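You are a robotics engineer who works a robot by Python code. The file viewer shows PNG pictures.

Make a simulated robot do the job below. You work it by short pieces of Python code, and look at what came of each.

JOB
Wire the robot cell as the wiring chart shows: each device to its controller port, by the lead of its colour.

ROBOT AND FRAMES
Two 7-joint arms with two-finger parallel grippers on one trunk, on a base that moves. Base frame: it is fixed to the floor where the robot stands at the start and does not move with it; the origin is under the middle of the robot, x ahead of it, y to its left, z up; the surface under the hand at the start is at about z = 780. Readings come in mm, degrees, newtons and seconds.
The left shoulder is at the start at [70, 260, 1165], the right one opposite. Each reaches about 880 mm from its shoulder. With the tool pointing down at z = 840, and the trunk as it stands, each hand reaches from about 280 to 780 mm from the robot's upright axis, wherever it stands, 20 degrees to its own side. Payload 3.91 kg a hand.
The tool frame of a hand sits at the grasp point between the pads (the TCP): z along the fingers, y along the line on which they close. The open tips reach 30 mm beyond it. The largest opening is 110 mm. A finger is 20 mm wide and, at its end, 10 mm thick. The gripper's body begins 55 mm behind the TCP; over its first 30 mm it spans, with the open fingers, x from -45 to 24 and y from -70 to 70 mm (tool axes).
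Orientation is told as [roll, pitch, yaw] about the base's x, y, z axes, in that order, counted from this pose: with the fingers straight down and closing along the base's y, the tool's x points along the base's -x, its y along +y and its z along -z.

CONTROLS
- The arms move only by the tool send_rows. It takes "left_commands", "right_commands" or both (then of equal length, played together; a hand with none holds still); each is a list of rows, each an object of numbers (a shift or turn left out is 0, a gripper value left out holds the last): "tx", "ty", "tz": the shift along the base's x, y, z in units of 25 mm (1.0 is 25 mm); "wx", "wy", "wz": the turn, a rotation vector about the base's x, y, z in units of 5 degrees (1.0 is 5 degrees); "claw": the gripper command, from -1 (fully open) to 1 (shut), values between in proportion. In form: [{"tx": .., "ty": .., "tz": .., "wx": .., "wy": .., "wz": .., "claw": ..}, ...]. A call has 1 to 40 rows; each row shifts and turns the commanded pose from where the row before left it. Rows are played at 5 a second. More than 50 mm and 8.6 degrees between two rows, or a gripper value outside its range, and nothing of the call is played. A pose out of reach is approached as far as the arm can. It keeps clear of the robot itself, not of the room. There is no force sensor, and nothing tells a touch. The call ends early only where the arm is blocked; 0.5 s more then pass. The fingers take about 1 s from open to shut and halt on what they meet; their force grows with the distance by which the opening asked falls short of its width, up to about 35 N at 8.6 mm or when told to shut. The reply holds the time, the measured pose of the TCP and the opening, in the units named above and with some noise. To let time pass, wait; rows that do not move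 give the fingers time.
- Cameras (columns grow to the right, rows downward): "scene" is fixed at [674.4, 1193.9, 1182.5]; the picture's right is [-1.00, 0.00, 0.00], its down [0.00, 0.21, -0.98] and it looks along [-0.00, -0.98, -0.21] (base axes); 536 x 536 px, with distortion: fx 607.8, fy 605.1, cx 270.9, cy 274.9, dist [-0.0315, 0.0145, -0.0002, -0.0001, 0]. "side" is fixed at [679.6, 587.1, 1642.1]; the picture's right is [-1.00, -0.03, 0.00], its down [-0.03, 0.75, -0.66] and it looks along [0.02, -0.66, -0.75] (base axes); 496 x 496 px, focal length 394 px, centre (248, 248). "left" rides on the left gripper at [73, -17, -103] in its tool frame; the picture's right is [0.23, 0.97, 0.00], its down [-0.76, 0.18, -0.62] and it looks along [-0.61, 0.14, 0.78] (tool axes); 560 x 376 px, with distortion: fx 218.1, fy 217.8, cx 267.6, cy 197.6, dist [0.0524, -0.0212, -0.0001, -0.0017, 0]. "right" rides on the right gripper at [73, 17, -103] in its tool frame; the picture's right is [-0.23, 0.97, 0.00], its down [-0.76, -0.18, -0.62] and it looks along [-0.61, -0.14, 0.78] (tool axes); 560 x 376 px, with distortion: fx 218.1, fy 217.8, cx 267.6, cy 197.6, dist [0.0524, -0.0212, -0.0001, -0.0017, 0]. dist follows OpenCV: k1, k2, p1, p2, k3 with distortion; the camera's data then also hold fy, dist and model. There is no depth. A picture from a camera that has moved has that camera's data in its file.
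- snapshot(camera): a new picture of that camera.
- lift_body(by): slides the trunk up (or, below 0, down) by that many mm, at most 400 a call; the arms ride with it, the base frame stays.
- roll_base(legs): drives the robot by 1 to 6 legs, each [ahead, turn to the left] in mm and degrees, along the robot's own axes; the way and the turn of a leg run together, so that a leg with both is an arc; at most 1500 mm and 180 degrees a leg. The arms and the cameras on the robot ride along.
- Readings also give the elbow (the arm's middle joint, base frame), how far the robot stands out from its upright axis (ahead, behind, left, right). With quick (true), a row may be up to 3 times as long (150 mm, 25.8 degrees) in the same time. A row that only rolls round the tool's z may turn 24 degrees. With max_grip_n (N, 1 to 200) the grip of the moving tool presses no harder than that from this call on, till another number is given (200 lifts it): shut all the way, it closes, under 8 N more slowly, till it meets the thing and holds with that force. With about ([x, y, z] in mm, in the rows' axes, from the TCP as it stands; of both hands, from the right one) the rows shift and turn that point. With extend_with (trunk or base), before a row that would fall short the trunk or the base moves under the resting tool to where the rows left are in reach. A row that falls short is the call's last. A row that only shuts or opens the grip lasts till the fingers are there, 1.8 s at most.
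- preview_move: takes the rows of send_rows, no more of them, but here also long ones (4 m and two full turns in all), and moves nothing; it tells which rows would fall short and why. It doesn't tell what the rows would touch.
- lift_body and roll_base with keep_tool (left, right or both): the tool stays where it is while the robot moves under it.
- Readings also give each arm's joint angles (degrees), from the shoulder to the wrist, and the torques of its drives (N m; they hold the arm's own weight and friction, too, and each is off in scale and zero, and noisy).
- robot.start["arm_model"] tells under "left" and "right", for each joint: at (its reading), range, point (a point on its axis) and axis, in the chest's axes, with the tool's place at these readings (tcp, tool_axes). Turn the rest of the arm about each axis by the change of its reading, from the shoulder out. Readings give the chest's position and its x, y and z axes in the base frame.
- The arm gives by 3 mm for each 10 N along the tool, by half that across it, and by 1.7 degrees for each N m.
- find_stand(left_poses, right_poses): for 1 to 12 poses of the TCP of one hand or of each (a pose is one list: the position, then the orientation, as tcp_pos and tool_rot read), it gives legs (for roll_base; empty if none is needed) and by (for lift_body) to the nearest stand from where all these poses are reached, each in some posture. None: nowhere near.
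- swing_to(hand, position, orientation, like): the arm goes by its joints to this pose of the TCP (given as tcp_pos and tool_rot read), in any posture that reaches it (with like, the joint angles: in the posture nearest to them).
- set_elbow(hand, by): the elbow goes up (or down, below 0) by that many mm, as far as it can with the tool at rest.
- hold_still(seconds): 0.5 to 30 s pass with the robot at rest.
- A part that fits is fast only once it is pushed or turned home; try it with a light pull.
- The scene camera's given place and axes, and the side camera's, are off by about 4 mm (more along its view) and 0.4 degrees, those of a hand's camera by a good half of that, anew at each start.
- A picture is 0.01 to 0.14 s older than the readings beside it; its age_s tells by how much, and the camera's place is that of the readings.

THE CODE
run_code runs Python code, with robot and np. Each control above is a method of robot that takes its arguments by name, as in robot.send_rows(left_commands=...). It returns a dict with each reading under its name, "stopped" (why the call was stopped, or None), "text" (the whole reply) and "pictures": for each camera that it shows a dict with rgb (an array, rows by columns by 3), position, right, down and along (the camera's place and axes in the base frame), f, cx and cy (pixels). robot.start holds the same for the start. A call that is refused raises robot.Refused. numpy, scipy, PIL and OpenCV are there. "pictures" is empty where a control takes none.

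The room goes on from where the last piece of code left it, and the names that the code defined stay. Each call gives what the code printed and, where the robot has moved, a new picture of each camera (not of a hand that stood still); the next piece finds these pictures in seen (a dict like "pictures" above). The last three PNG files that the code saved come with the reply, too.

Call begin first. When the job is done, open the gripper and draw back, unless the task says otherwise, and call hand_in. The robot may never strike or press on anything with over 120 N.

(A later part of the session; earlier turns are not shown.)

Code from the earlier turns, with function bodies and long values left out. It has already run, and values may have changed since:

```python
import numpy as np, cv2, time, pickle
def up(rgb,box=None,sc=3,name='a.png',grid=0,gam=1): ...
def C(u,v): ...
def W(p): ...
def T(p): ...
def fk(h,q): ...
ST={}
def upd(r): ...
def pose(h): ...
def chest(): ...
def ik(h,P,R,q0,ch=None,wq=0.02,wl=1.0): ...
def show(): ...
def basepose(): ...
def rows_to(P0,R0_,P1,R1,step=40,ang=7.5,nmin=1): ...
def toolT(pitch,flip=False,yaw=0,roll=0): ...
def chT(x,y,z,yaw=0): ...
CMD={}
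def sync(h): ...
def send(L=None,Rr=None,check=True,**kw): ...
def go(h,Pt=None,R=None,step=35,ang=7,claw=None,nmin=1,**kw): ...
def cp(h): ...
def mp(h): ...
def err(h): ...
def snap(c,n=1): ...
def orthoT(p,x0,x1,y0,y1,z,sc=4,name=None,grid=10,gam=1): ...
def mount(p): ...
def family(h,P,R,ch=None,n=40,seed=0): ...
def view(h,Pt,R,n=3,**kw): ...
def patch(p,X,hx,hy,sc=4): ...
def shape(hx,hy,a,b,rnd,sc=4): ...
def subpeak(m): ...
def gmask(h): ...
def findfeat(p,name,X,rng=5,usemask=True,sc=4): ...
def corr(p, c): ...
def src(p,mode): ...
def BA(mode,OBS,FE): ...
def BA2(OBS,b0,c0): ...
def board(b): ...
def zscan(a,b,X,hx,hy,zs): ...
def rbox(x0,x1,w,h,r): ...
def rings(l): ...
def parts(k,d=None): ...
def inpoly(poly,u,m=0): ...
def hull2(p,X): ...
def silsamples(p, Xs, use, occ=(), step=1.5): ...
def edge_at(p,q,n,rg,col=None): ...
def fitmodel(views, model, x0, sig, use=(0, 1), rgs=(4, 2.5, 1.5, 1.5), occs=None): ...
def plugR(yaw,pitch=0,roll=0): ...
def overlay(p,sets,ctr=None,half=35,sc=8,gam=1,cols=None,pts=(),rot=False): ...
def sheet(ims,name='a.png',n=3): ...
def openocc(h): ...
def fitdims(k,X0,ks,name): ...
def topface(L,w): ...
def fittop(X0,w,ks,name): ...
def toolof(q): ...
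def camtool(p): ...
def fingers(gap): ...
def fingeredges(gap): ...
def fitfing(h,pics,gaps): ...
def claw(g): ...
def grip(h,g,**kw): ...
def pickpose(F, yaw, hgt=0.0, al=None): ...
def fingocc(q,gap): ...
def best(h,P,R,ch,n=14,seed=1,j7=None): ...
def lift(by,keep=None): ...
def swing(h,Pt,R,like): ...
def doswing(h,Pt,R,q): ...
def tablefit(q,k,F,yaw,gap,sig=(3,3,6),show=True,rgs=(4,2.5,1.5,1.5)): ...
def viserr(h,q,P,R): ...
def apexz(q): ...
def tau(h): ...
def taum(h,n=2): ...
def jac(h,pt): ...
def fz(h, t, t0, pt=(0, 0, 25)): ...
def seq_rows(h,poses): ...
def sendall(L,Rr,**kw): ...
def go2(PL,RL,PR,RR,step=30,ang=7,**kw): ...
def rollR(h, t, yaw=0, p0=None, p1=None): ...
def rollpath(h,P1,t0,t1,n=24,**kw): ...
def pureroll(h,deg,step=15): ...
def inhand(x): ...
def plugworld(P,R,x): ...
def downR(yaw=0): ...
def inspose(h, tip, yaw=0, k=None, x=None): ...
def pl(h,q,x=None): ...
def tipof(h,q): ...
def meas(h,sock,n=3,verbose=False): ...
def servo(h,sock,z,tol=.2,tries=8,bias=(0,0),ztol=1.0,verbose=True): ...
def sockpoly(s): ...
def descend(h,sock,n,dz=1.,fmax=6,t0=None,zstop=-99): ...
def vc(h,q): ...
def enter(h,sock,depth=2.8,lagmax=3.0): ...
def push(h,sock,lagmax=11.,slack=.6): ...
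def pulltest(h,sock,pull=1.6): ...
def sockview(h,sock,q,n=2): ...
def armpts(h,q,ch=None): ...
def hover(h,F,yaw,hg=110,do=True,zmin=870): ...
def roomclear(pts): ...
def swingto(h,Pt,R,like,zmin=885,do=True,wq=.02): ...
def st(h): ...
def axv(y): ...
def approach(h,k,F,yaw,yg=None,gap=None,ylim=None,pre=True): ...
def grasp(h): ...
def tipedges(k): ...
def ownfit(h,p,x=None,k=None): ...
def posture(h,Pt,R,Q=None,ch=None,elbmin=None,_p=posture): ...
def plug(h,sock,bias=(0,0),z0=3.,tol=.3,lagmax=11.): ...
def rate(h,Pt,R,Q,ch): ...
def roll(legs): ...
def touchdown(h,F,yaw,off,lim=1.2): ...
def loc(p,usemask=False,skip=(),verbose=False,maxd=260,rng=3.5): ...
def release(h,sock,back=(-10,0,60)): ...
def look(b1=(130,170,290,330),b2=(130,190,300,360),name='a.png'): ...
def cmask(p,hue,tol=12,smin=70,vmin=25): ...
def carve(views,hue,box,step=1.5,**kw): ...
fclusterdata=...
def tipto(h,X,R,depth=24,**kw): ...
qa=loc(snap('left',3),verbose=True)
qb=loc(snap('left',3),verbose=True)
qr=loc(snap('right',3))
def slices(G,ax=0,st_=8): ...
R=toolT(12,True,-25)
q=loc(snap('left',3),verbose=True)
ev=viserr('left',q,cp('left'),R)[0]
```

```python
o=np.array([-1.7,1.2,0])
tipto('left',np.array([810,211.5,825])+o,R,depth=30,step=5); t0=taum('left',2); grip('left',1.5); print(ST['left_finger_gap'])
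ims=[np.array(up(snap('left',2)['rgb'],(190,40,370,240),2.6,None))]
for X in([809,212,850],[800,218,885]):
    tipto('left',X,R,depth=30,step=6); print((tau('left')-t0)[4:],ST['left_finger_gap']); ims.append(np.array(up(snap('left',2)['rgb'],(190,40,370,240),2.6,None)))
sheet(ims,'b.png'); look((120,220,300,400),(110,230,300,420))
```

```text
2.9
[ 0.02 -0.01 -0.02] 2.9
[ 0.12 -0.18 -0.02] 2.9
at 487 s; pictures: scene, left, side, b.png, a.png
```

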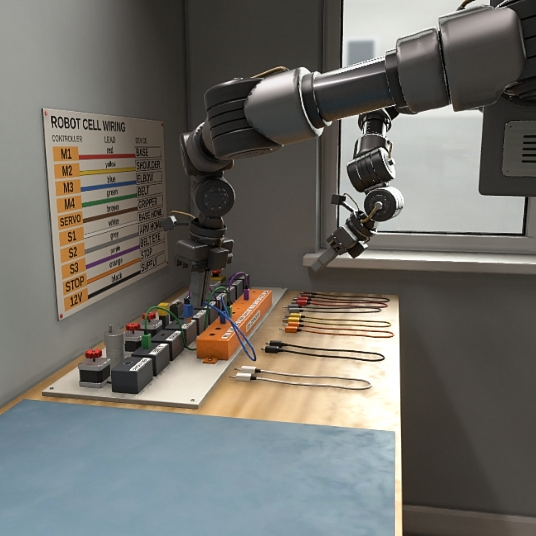

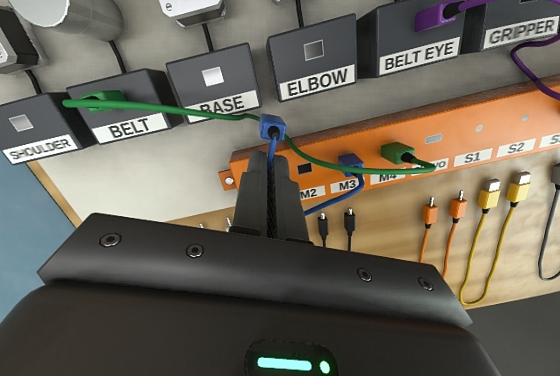

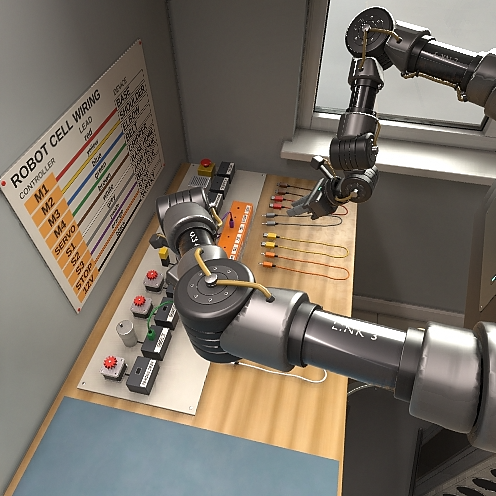

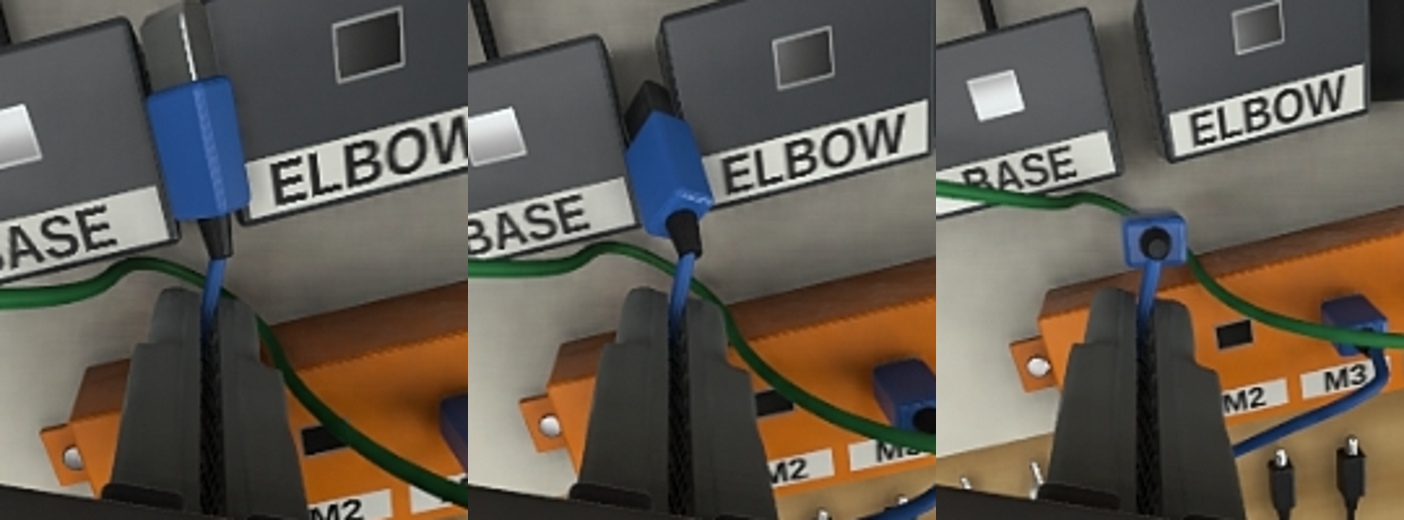

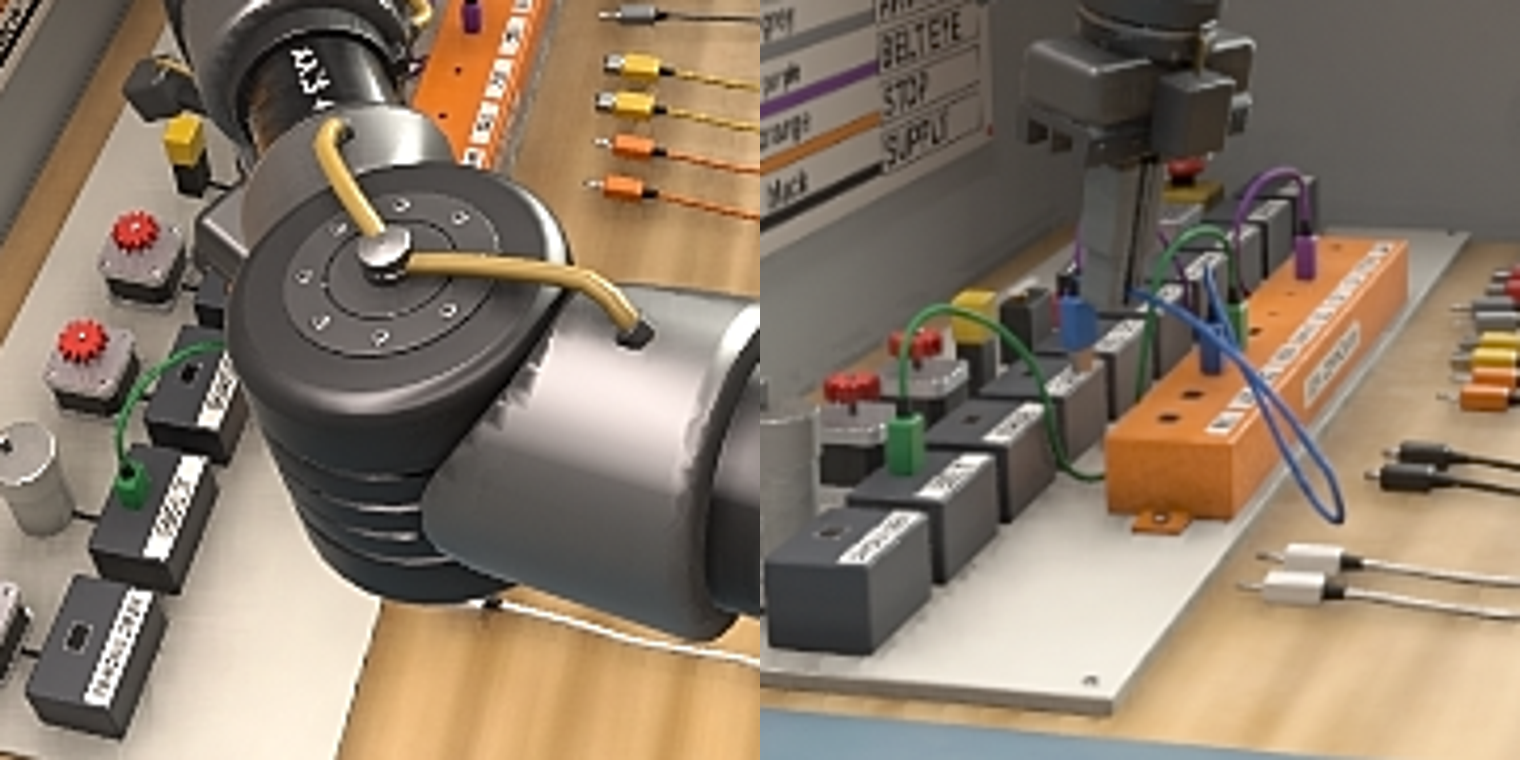

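```python
def wt(h): return tau(h)[4:]
for X,yw in(([785,250,900],-15),([780,310,895],10),([780,380,880],35),([785,430,860],50)):
    t0=wt('left'); tipto('left',X,toolT(14,True,yw),depth=30,step=10); print(X,wt('left'),ST['left_finger_gap'])
st('left'); look((90,240,290,440),(90,240,290,440))
```

```text
[785, 250, 900] [ 0.33 -0.27 -0.05] 2.9
[780, 310, 895] [-0.19 -0.33 -0.02] 2.9
[780, 380, 880] [-0.52 -0.41  0.  ] 2.9
[785, 430, 860] [-0.52 -0.45  0.05] 2.9
left cmd [780. 424. 889.] q [  82.   23. -110.   79.  -72.  -15.   29.] elb [ 652.  568. 1246.] grip 2.9 ch 1304 room 173 arms 358
at 498 s; pictures: scene, left, side, a.png
```

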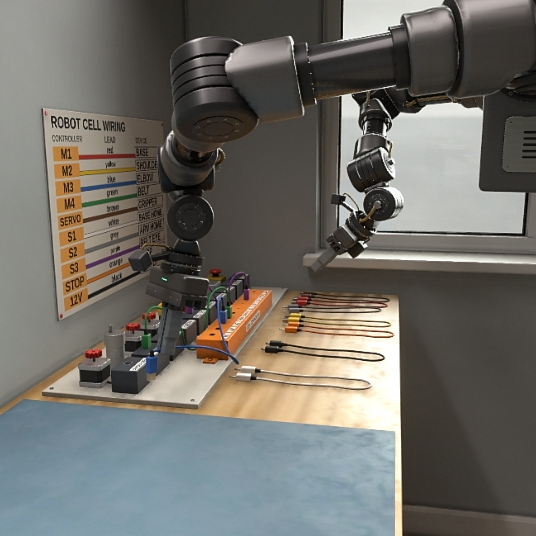

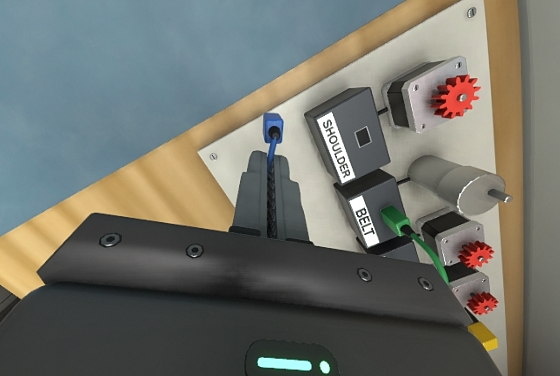

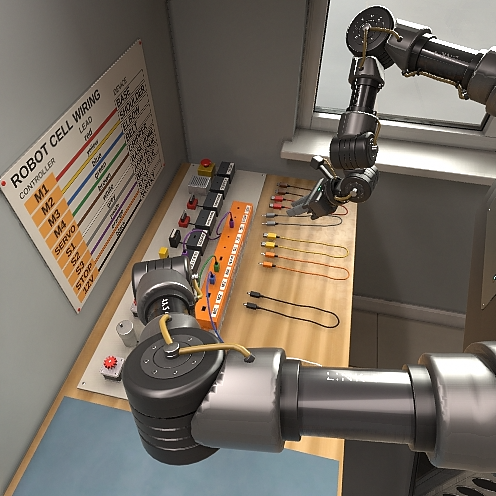

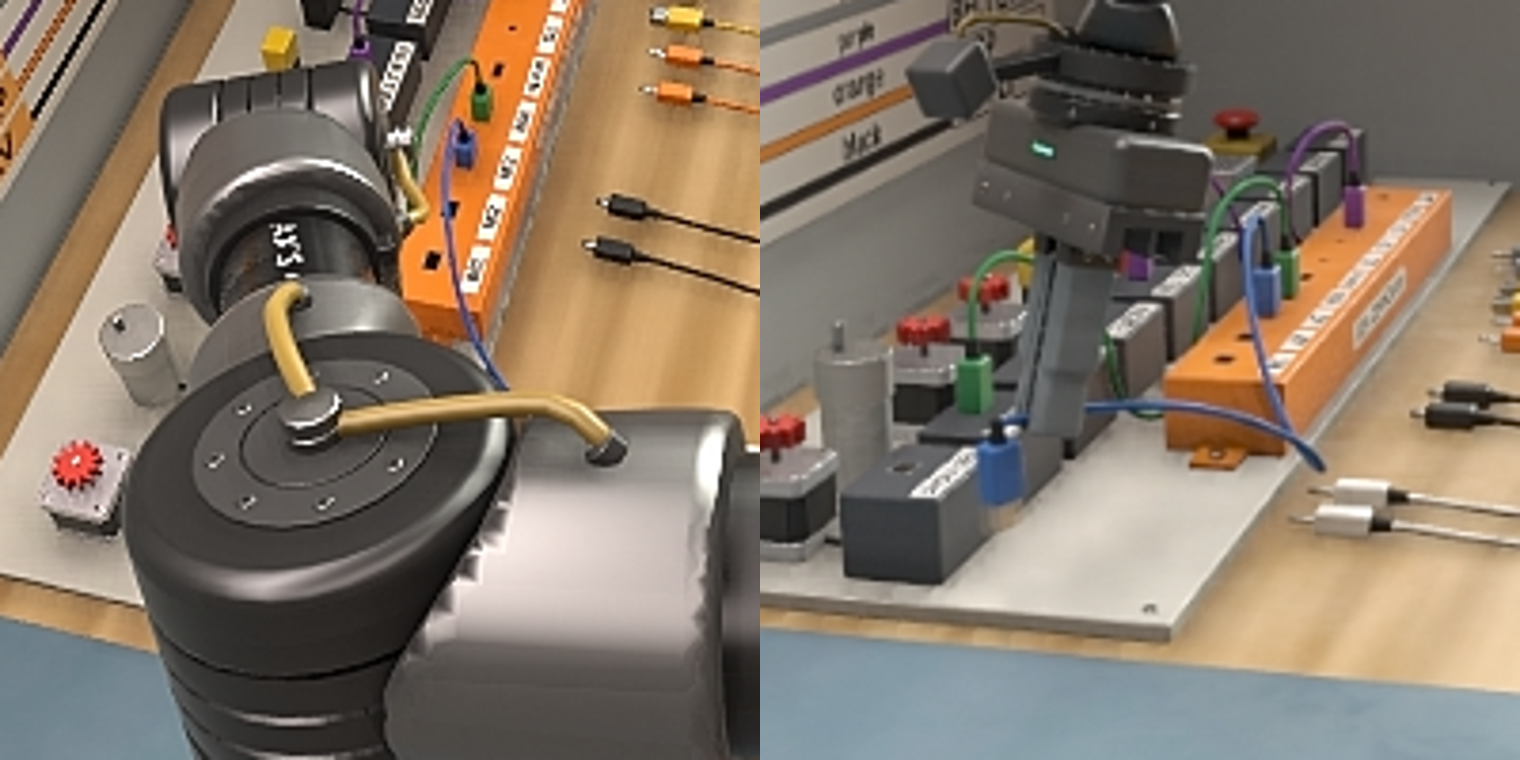

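```python
import inspect
s=''
for i in range(0,8):
    s+='#### lib%d\n'%i+open('lib%d.py'%i).read()
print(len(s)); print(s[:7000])
```

```text
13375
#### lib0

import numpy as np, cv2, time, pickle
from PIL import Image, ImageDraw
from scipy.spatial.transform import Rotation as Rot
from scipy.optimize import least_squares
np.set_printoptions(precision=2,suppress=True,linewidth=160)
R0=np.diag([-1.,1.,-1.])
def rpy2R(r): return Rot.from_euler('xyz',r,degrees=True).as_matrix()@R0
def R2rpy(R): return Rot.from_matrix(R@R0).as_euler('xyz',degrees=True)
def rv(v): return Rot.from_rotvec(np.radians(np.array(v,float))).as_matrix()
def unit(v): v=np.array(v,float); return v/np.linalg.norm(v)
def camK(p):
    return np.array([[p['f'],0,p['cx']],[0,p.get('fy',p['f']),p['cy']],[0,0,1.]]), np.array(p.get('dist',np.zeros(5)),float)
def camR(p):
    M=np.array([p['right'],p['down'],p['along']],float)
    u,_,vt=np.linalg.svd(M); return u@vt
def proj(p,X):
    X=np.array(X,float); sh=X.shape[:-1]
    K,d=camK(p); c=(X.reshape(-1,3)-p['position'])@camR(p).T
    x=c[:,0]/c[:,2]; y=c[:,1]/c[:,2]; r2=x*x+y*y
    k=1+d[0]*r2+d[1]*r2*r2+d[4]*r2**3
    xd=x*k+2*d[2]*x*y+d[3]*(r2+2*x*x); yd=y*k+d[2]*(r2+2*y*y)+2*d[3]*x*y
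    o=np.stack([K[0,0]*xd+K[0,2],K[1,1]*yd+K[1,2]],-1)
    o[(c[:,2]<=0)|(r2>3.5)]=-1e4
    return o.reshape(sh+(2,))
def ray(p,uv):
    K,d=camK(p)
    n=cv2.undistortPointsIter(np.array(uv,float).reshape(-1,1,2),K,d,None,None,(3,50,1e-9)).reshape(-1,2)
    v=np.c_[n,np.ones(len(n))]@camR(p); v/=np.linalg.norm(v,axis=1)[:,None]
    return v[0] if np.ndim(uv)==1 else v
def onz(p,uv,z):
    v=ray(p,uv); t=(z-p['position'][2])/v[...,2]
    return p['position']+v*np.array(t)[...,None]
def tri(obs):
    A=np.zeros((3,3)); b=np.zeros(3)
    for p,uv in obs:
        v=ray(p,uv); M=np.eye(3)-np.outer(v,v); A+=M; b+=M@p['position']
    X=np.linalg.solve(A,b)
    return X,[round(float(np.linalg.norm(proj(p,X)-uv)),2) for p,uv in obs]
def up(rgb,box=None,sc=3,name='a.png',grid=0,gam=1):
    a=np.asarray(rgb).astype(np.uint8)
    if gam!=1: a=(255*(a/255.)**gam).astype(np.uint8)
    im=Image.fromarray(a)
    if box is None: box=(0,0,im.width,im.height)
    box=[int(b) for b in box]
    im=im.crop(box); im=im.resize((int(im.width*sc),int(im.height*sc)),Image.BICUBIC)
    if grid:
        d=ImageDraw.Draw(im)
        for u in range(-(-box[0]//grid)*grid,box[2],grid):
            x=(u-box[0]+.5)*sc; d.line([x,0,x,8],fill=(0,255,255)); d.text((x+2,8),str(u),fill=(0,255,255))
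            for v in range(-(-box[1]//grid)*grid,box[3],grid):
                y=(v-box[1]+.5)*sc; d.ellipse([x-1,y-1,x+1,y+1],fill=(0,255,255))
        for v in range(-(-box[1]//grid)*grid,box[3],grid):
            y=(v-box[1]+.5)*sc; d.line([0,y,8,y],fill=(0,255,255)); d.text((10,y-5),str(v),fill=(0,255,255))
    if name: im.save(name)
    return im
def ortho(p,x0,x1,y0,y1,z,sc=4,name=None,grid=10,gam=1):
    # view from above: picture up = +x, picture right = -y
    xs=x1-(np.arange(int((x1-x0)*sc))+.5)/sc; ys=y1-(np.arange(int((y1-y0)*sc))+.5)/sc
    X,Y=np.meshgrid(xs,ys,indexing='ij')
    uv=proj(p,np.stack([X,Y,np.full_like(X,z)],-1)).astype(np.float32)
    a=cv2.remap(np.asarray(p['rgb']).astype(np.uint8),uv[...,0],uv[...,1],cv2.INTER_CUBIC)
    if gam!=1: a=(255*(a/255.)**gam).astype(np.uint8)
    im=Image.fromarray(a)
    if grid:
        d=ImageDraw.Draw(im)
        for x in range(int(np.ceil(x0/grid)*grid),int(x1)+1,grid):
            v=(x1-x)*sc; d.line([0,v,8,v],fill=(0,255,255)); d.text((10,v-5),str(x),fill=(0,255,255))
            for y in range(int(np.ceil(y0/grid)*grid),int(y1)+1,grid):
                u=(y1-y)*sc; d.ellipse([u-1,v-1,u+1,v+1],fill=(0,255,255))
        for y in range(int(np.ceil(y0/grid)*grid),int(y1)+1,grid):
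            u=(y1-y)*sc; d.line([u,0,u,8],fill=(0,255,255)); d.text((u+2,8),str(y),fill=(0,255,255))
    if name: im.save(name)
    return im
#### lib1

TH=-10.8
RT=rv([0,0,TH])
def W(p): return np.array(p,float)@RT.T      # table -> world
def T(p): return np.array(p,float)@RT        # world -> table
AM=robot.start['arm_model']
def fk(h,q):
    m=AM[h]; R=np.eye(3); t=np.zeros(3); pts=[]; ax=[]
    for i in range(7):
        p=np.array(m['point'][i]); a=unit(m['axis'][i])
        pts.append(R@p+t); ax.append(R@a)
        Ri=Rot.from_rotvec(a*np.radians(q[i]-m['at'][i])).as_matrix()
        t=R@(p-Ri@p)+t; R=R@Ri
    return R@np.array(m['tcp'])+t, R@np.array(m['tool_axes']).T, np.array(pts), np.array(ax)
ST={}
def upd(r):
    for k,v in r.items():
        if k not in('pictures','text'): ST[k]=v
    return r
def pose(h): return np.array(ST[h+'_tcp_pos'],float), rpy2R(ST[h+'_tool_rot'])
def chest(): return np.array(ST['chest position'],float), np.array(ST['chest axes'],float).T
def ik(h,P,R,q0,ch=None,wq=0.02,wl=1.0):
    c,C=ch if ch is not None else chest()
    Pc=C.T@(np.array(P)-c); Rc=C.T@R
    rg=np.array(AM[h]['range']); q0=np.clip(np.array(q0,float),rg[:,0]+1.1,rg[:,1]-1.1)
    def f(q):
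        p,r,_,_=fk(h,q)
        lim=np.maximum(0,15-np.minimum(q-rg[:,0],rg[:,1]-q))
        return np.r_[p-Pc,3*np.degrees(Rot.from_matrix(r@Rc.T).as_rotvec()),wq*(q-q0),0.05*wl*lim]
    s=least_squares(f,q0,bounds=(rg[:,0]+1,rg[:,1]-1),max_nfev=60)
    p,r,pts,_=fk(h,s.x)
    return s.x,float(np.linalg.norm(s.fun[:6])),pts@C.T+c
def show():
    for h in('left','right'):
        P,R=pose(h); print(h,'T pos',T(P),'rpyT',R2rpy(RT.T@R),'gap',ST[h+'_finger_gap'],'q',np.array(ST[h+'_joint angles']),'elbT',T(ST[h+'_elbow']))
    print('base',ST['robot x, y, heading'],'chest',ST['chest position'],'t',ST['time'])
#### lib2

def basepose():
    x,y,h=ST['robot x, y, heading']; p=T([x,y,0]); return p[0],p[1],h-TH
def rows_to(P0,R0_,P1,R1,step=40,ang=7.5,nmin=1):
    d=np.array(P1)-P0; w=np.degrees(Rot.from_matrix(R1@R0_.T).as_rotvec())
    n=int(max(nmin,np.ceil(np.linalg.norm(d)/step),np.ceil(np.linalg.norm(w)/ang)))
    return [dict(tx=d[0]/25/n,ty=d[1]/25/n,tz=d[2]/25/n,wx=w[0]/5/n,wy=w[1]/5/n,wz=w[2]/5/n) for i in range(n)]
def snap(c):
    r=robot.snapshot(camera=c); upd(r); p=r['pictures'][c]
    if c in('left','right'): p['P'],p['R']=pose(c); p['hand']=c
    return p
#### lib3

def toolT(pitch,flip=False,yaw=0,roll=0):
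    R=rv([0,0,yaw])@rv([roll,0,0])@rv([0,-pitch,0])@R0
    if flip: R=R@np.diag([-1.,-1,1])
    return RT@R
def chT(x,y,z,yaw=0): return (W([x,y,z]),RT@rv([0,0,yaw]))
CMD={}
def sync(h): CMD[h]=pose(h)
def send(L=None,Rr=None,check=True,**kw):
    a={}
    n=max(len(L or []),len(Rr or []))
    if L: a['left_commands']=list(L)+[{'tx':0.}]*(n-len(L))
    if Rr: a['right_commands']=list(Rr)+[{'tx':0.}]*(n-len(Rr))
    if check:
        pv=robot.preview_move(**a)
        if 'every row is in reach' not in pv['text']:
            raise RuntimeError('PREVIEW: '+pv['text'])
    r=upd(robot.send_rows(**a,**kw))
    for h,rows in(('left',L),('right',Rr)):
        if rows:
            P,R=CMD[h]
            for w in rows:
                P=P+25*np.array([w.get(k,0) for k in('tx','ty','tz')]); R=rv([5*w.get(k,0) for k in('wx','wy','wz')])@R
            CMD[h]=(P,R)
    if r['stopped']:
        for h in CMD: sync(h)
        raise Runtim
at 498 s; pictures: none, as the robot has not moved
```

```python
sd_=snap('side',3); sc=snap('scene',3); l=snap('left',2); r=snap('right',2)
sheet([np.array(up(sd_['rgb'],(110,130,350,370),3.6,None)),np.array(up(sc['rgb'],(90,150,350,410),3.3,None,gam=.8))],'a.png')
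sheet([np.array(up(l['rgb'],None,1.5,None)),np.array(up(r['rgb'],None,1.5,None))],'b.png')
st('left'); st('right'); print(basepose())
```

```text
left cmd [780. 424. 889.] q [  82.   23. -110.   79.  -72.  -15.   29.] elb [ 652.  568. 1246.] grip 2.9 ch 1304 room 173 arms 358
right cmd [588. -75. 928.] q [  93.   28. -143.  125.  -42.  -69.   -2.] elb [ 483. -214. 1300.] grip 22.8 ch 1304 room 213 arms 358
(np.float64(157.9860110504161), np.float64(280.7769583003167), -11.599999999999998)
at 499 s; pictures: a.png, b.png
```

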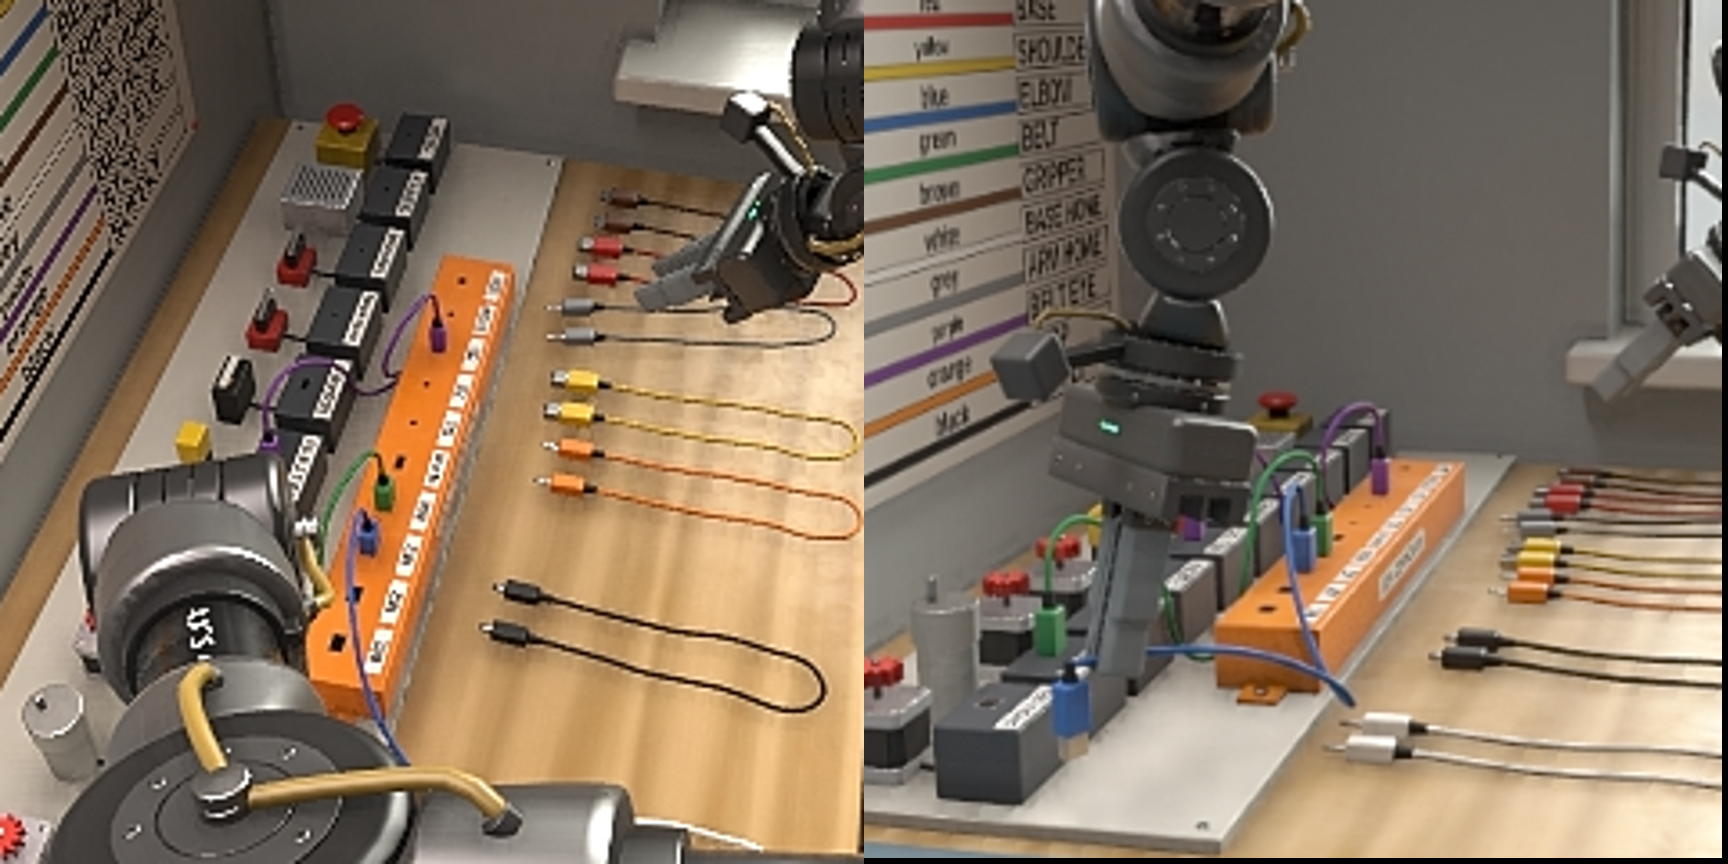

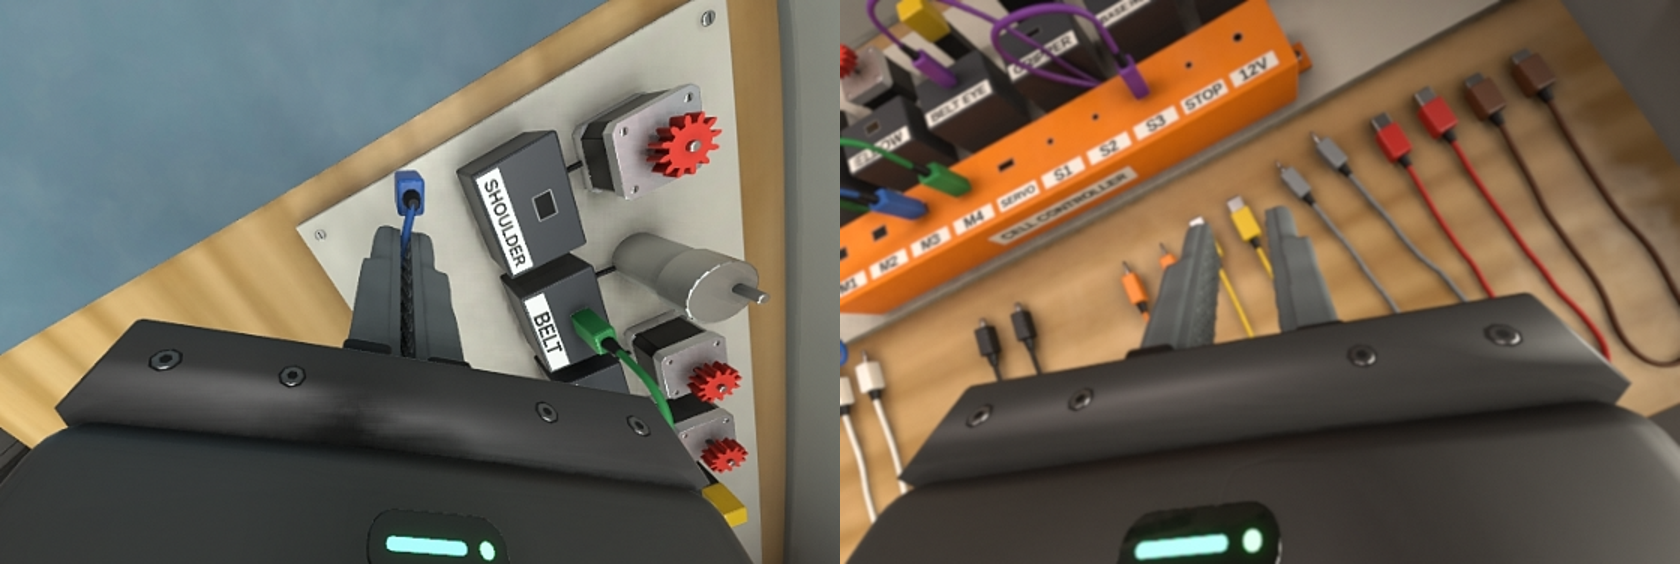

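```python
print(wt('left'))
go('left',cp('left')+[8,25,0],step=10); print(wt('left'))
go('left',cp('left')+[4,22,0],step=10); print(wt('left'))
look((110,170,330,390),(90,220,310,440))
l=snap('left',2); up(l['rgb'],None,2,'b.png'); st('left')
```

```text
[-0.52 -0.45  0.05]
[-0.27 -0.53  0.  ]
[-0.54 -0.48  0.08]
left cmd [792. 471. 889.] q [  83.   28. -111.   79.  -70.  -15.   23.] elb [ 646.  604. 1249.] grip 2.9 ch 1304 room 160 arms 403
at 503 s; pictures: scene, left, side, a.png, b.png
```

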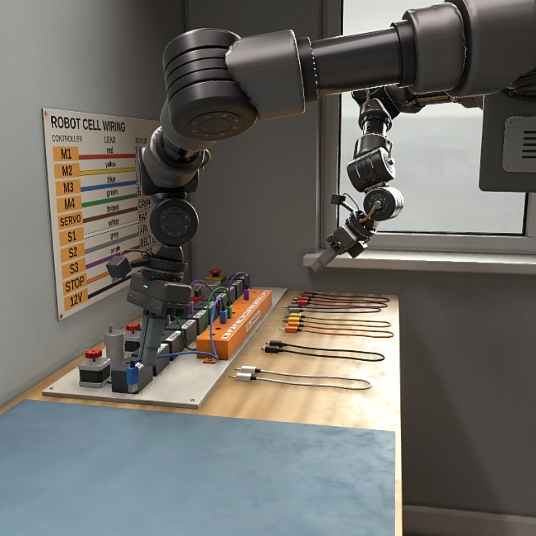

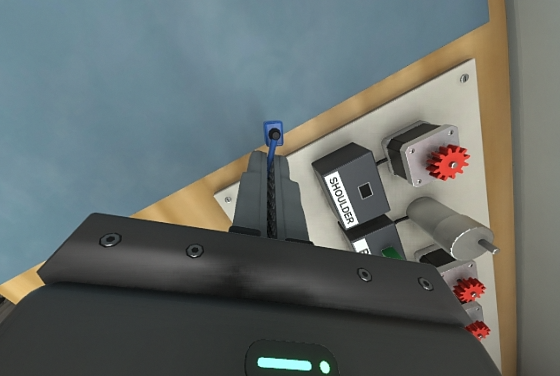

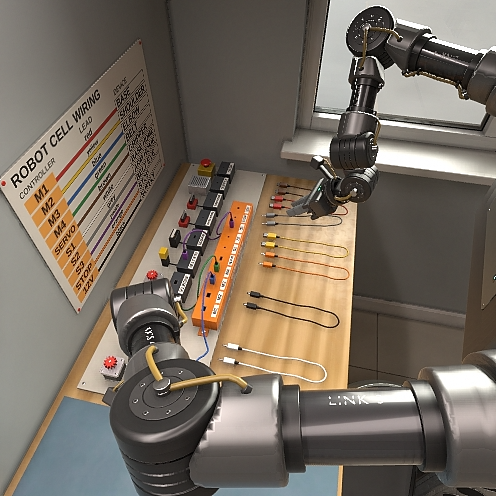

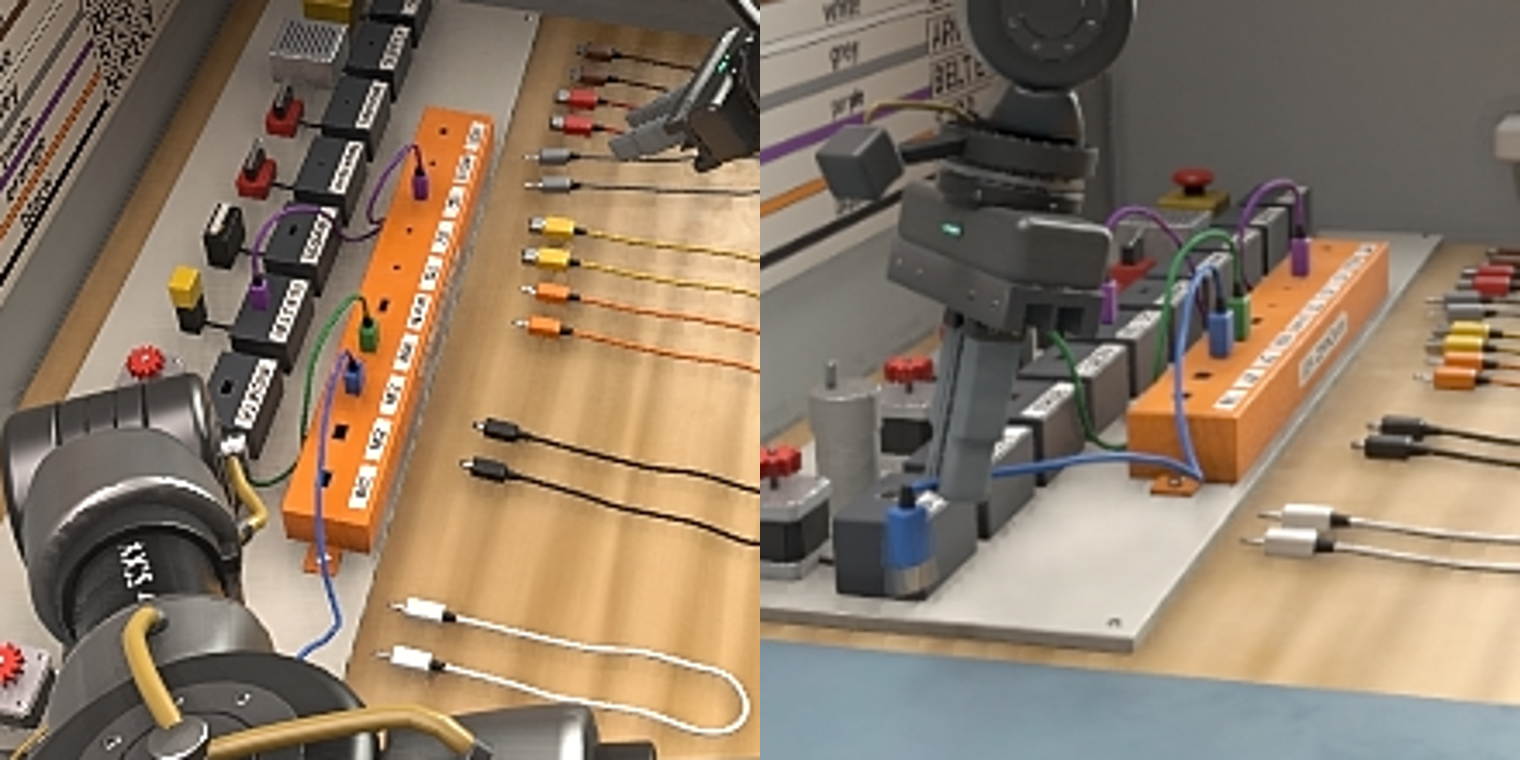

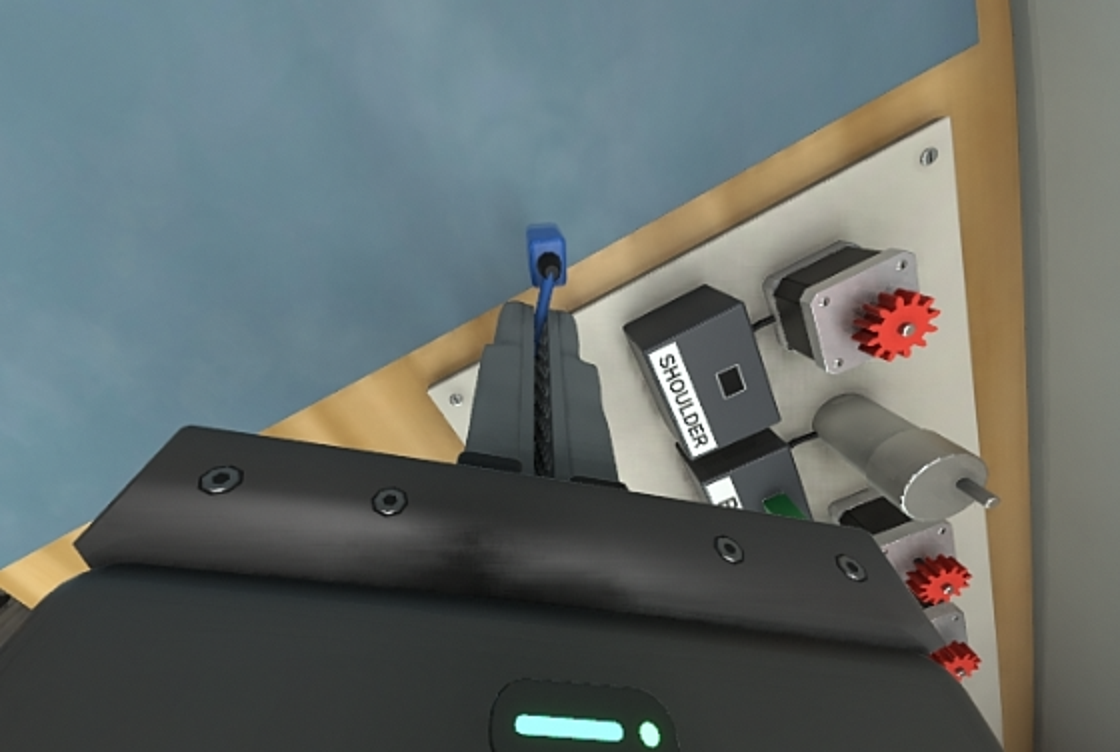

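```python
go('left',cp('left')+[14,14,-10],step=10); print(wt('left'))
go('left',cp('left')+[10,12,-12],step=10); print(wt('left'))
look((110,170,330,390),(70,290,230,450))
l=snap('left',2); up(l['rgb'],(150,40,400,260),4,'b.png'); st('left')
```

```text
[-0.29 -0.47  0.  ]
[-0.13 -0.52  0.06]
left cmd [816. 497. 867.] q [  81.   29. -112.   70.  -66.  -13.   15.] elb [ 643.  607. 1236.] grip 2.9 ch 1304 room 136 arms 434
at 510 s; pictures: scene, left, side, a.png, b.png
```

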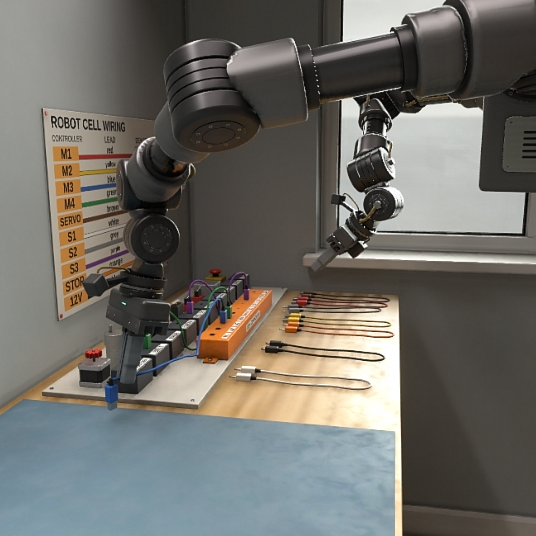

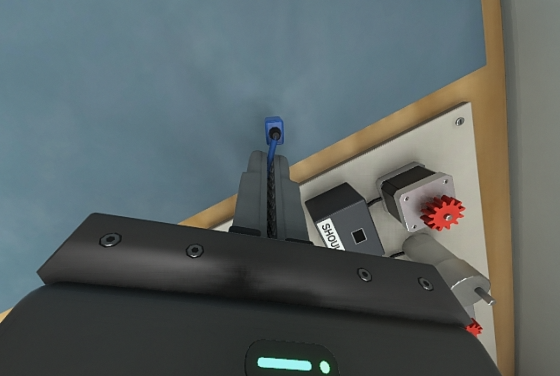

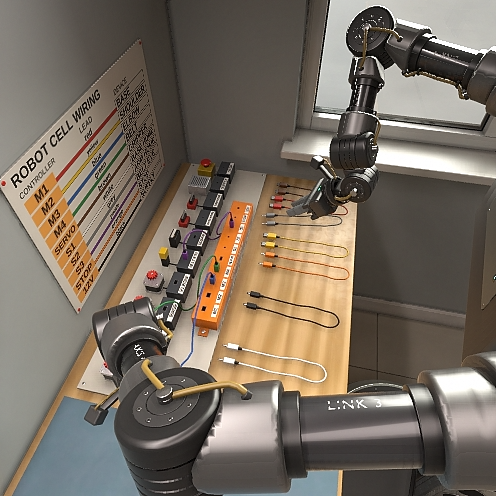

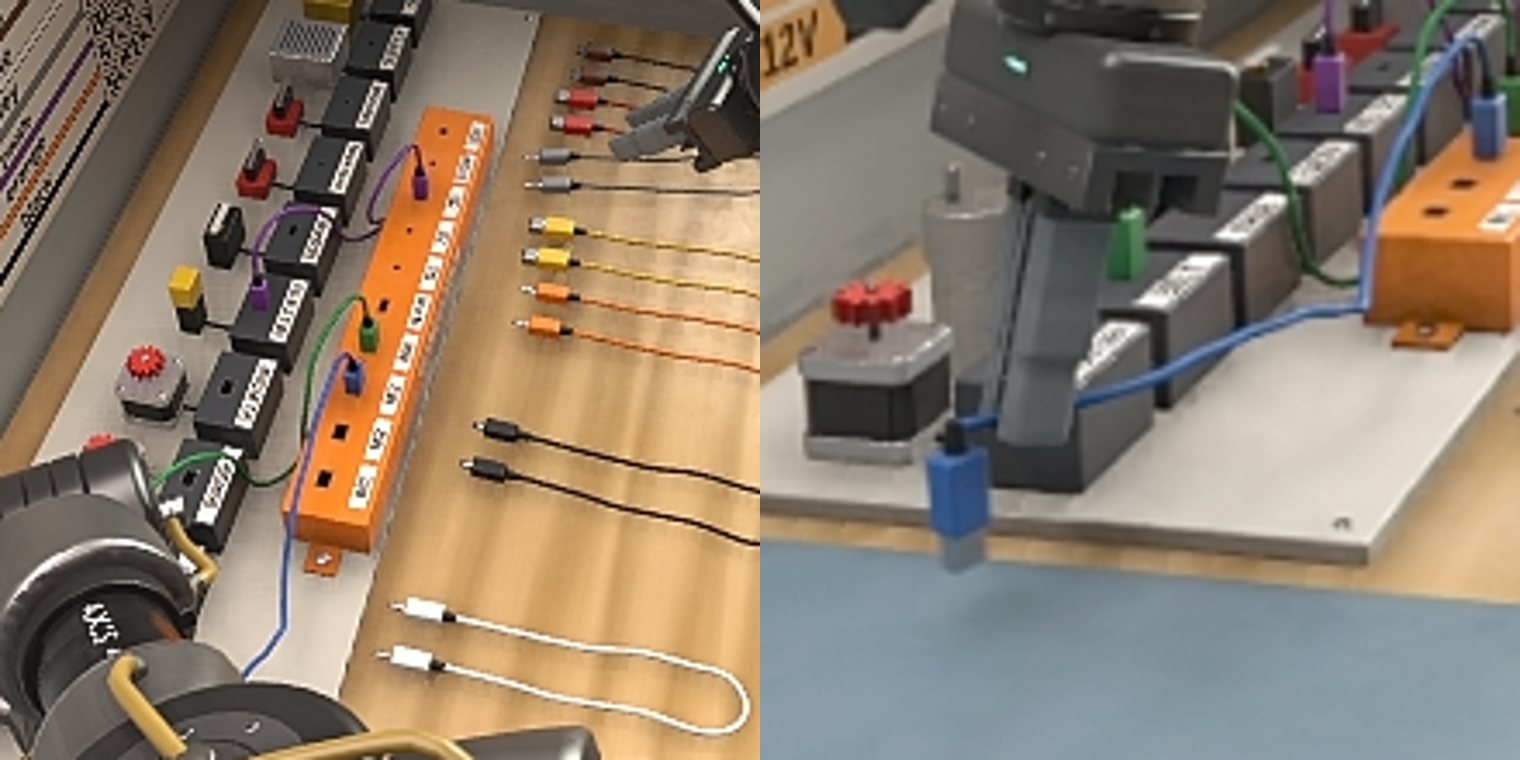

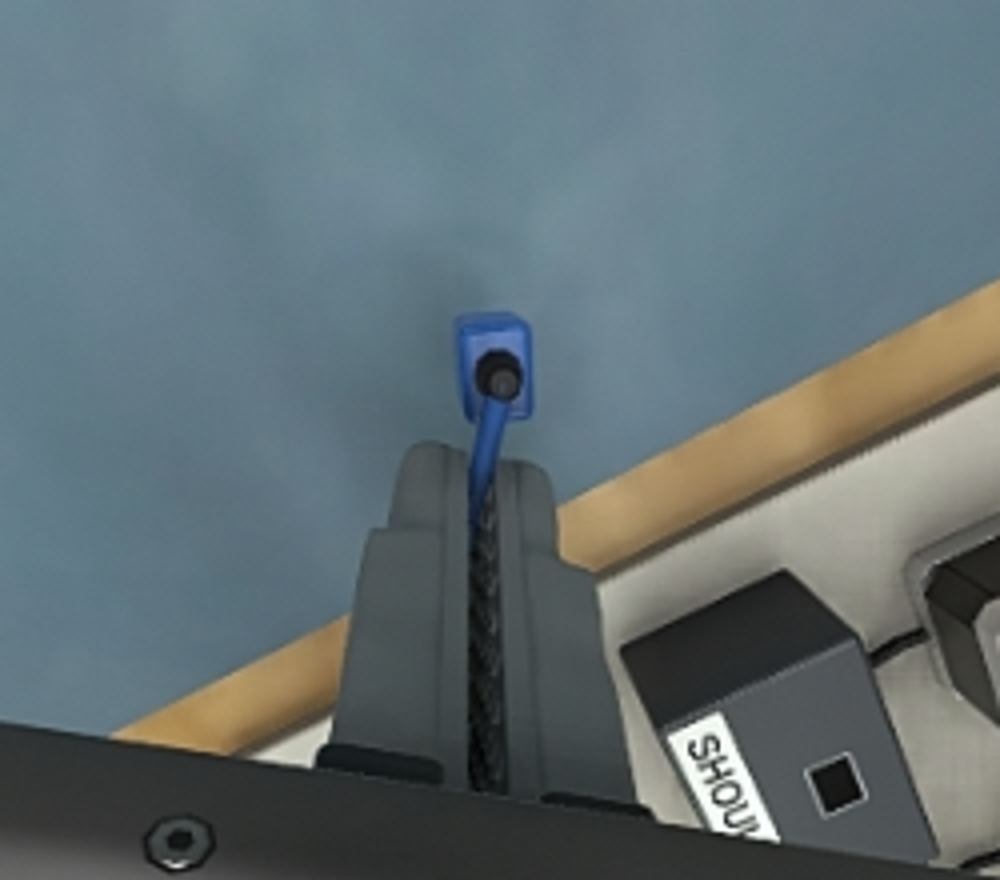

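```python
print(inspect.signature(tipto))
ft=cp('left')+T(CMD['left'][1][:,2])*30; print(ft)
R=toolT(14,True,85)
go('left',ft+[-6,2,0]-T(R[:,2])*30,R,step=10,ang=5); print(wt('left'))
upd(robot.hold_still(seconds=1))
look((110,170,330,390),(70,290,230,450))
l=snap('left',2); up(l['rgb'],(150,40,400,260),4,'b.png'); st('left')
```

```text
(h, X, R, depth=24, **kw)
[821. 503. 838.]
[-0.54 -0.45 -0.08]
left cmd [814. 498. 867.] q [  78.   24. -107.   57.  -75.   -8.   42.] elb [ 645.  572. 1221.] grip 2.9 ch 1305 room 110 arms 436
at 515 s; pictures: scene, left, side, a.png, b.png
```

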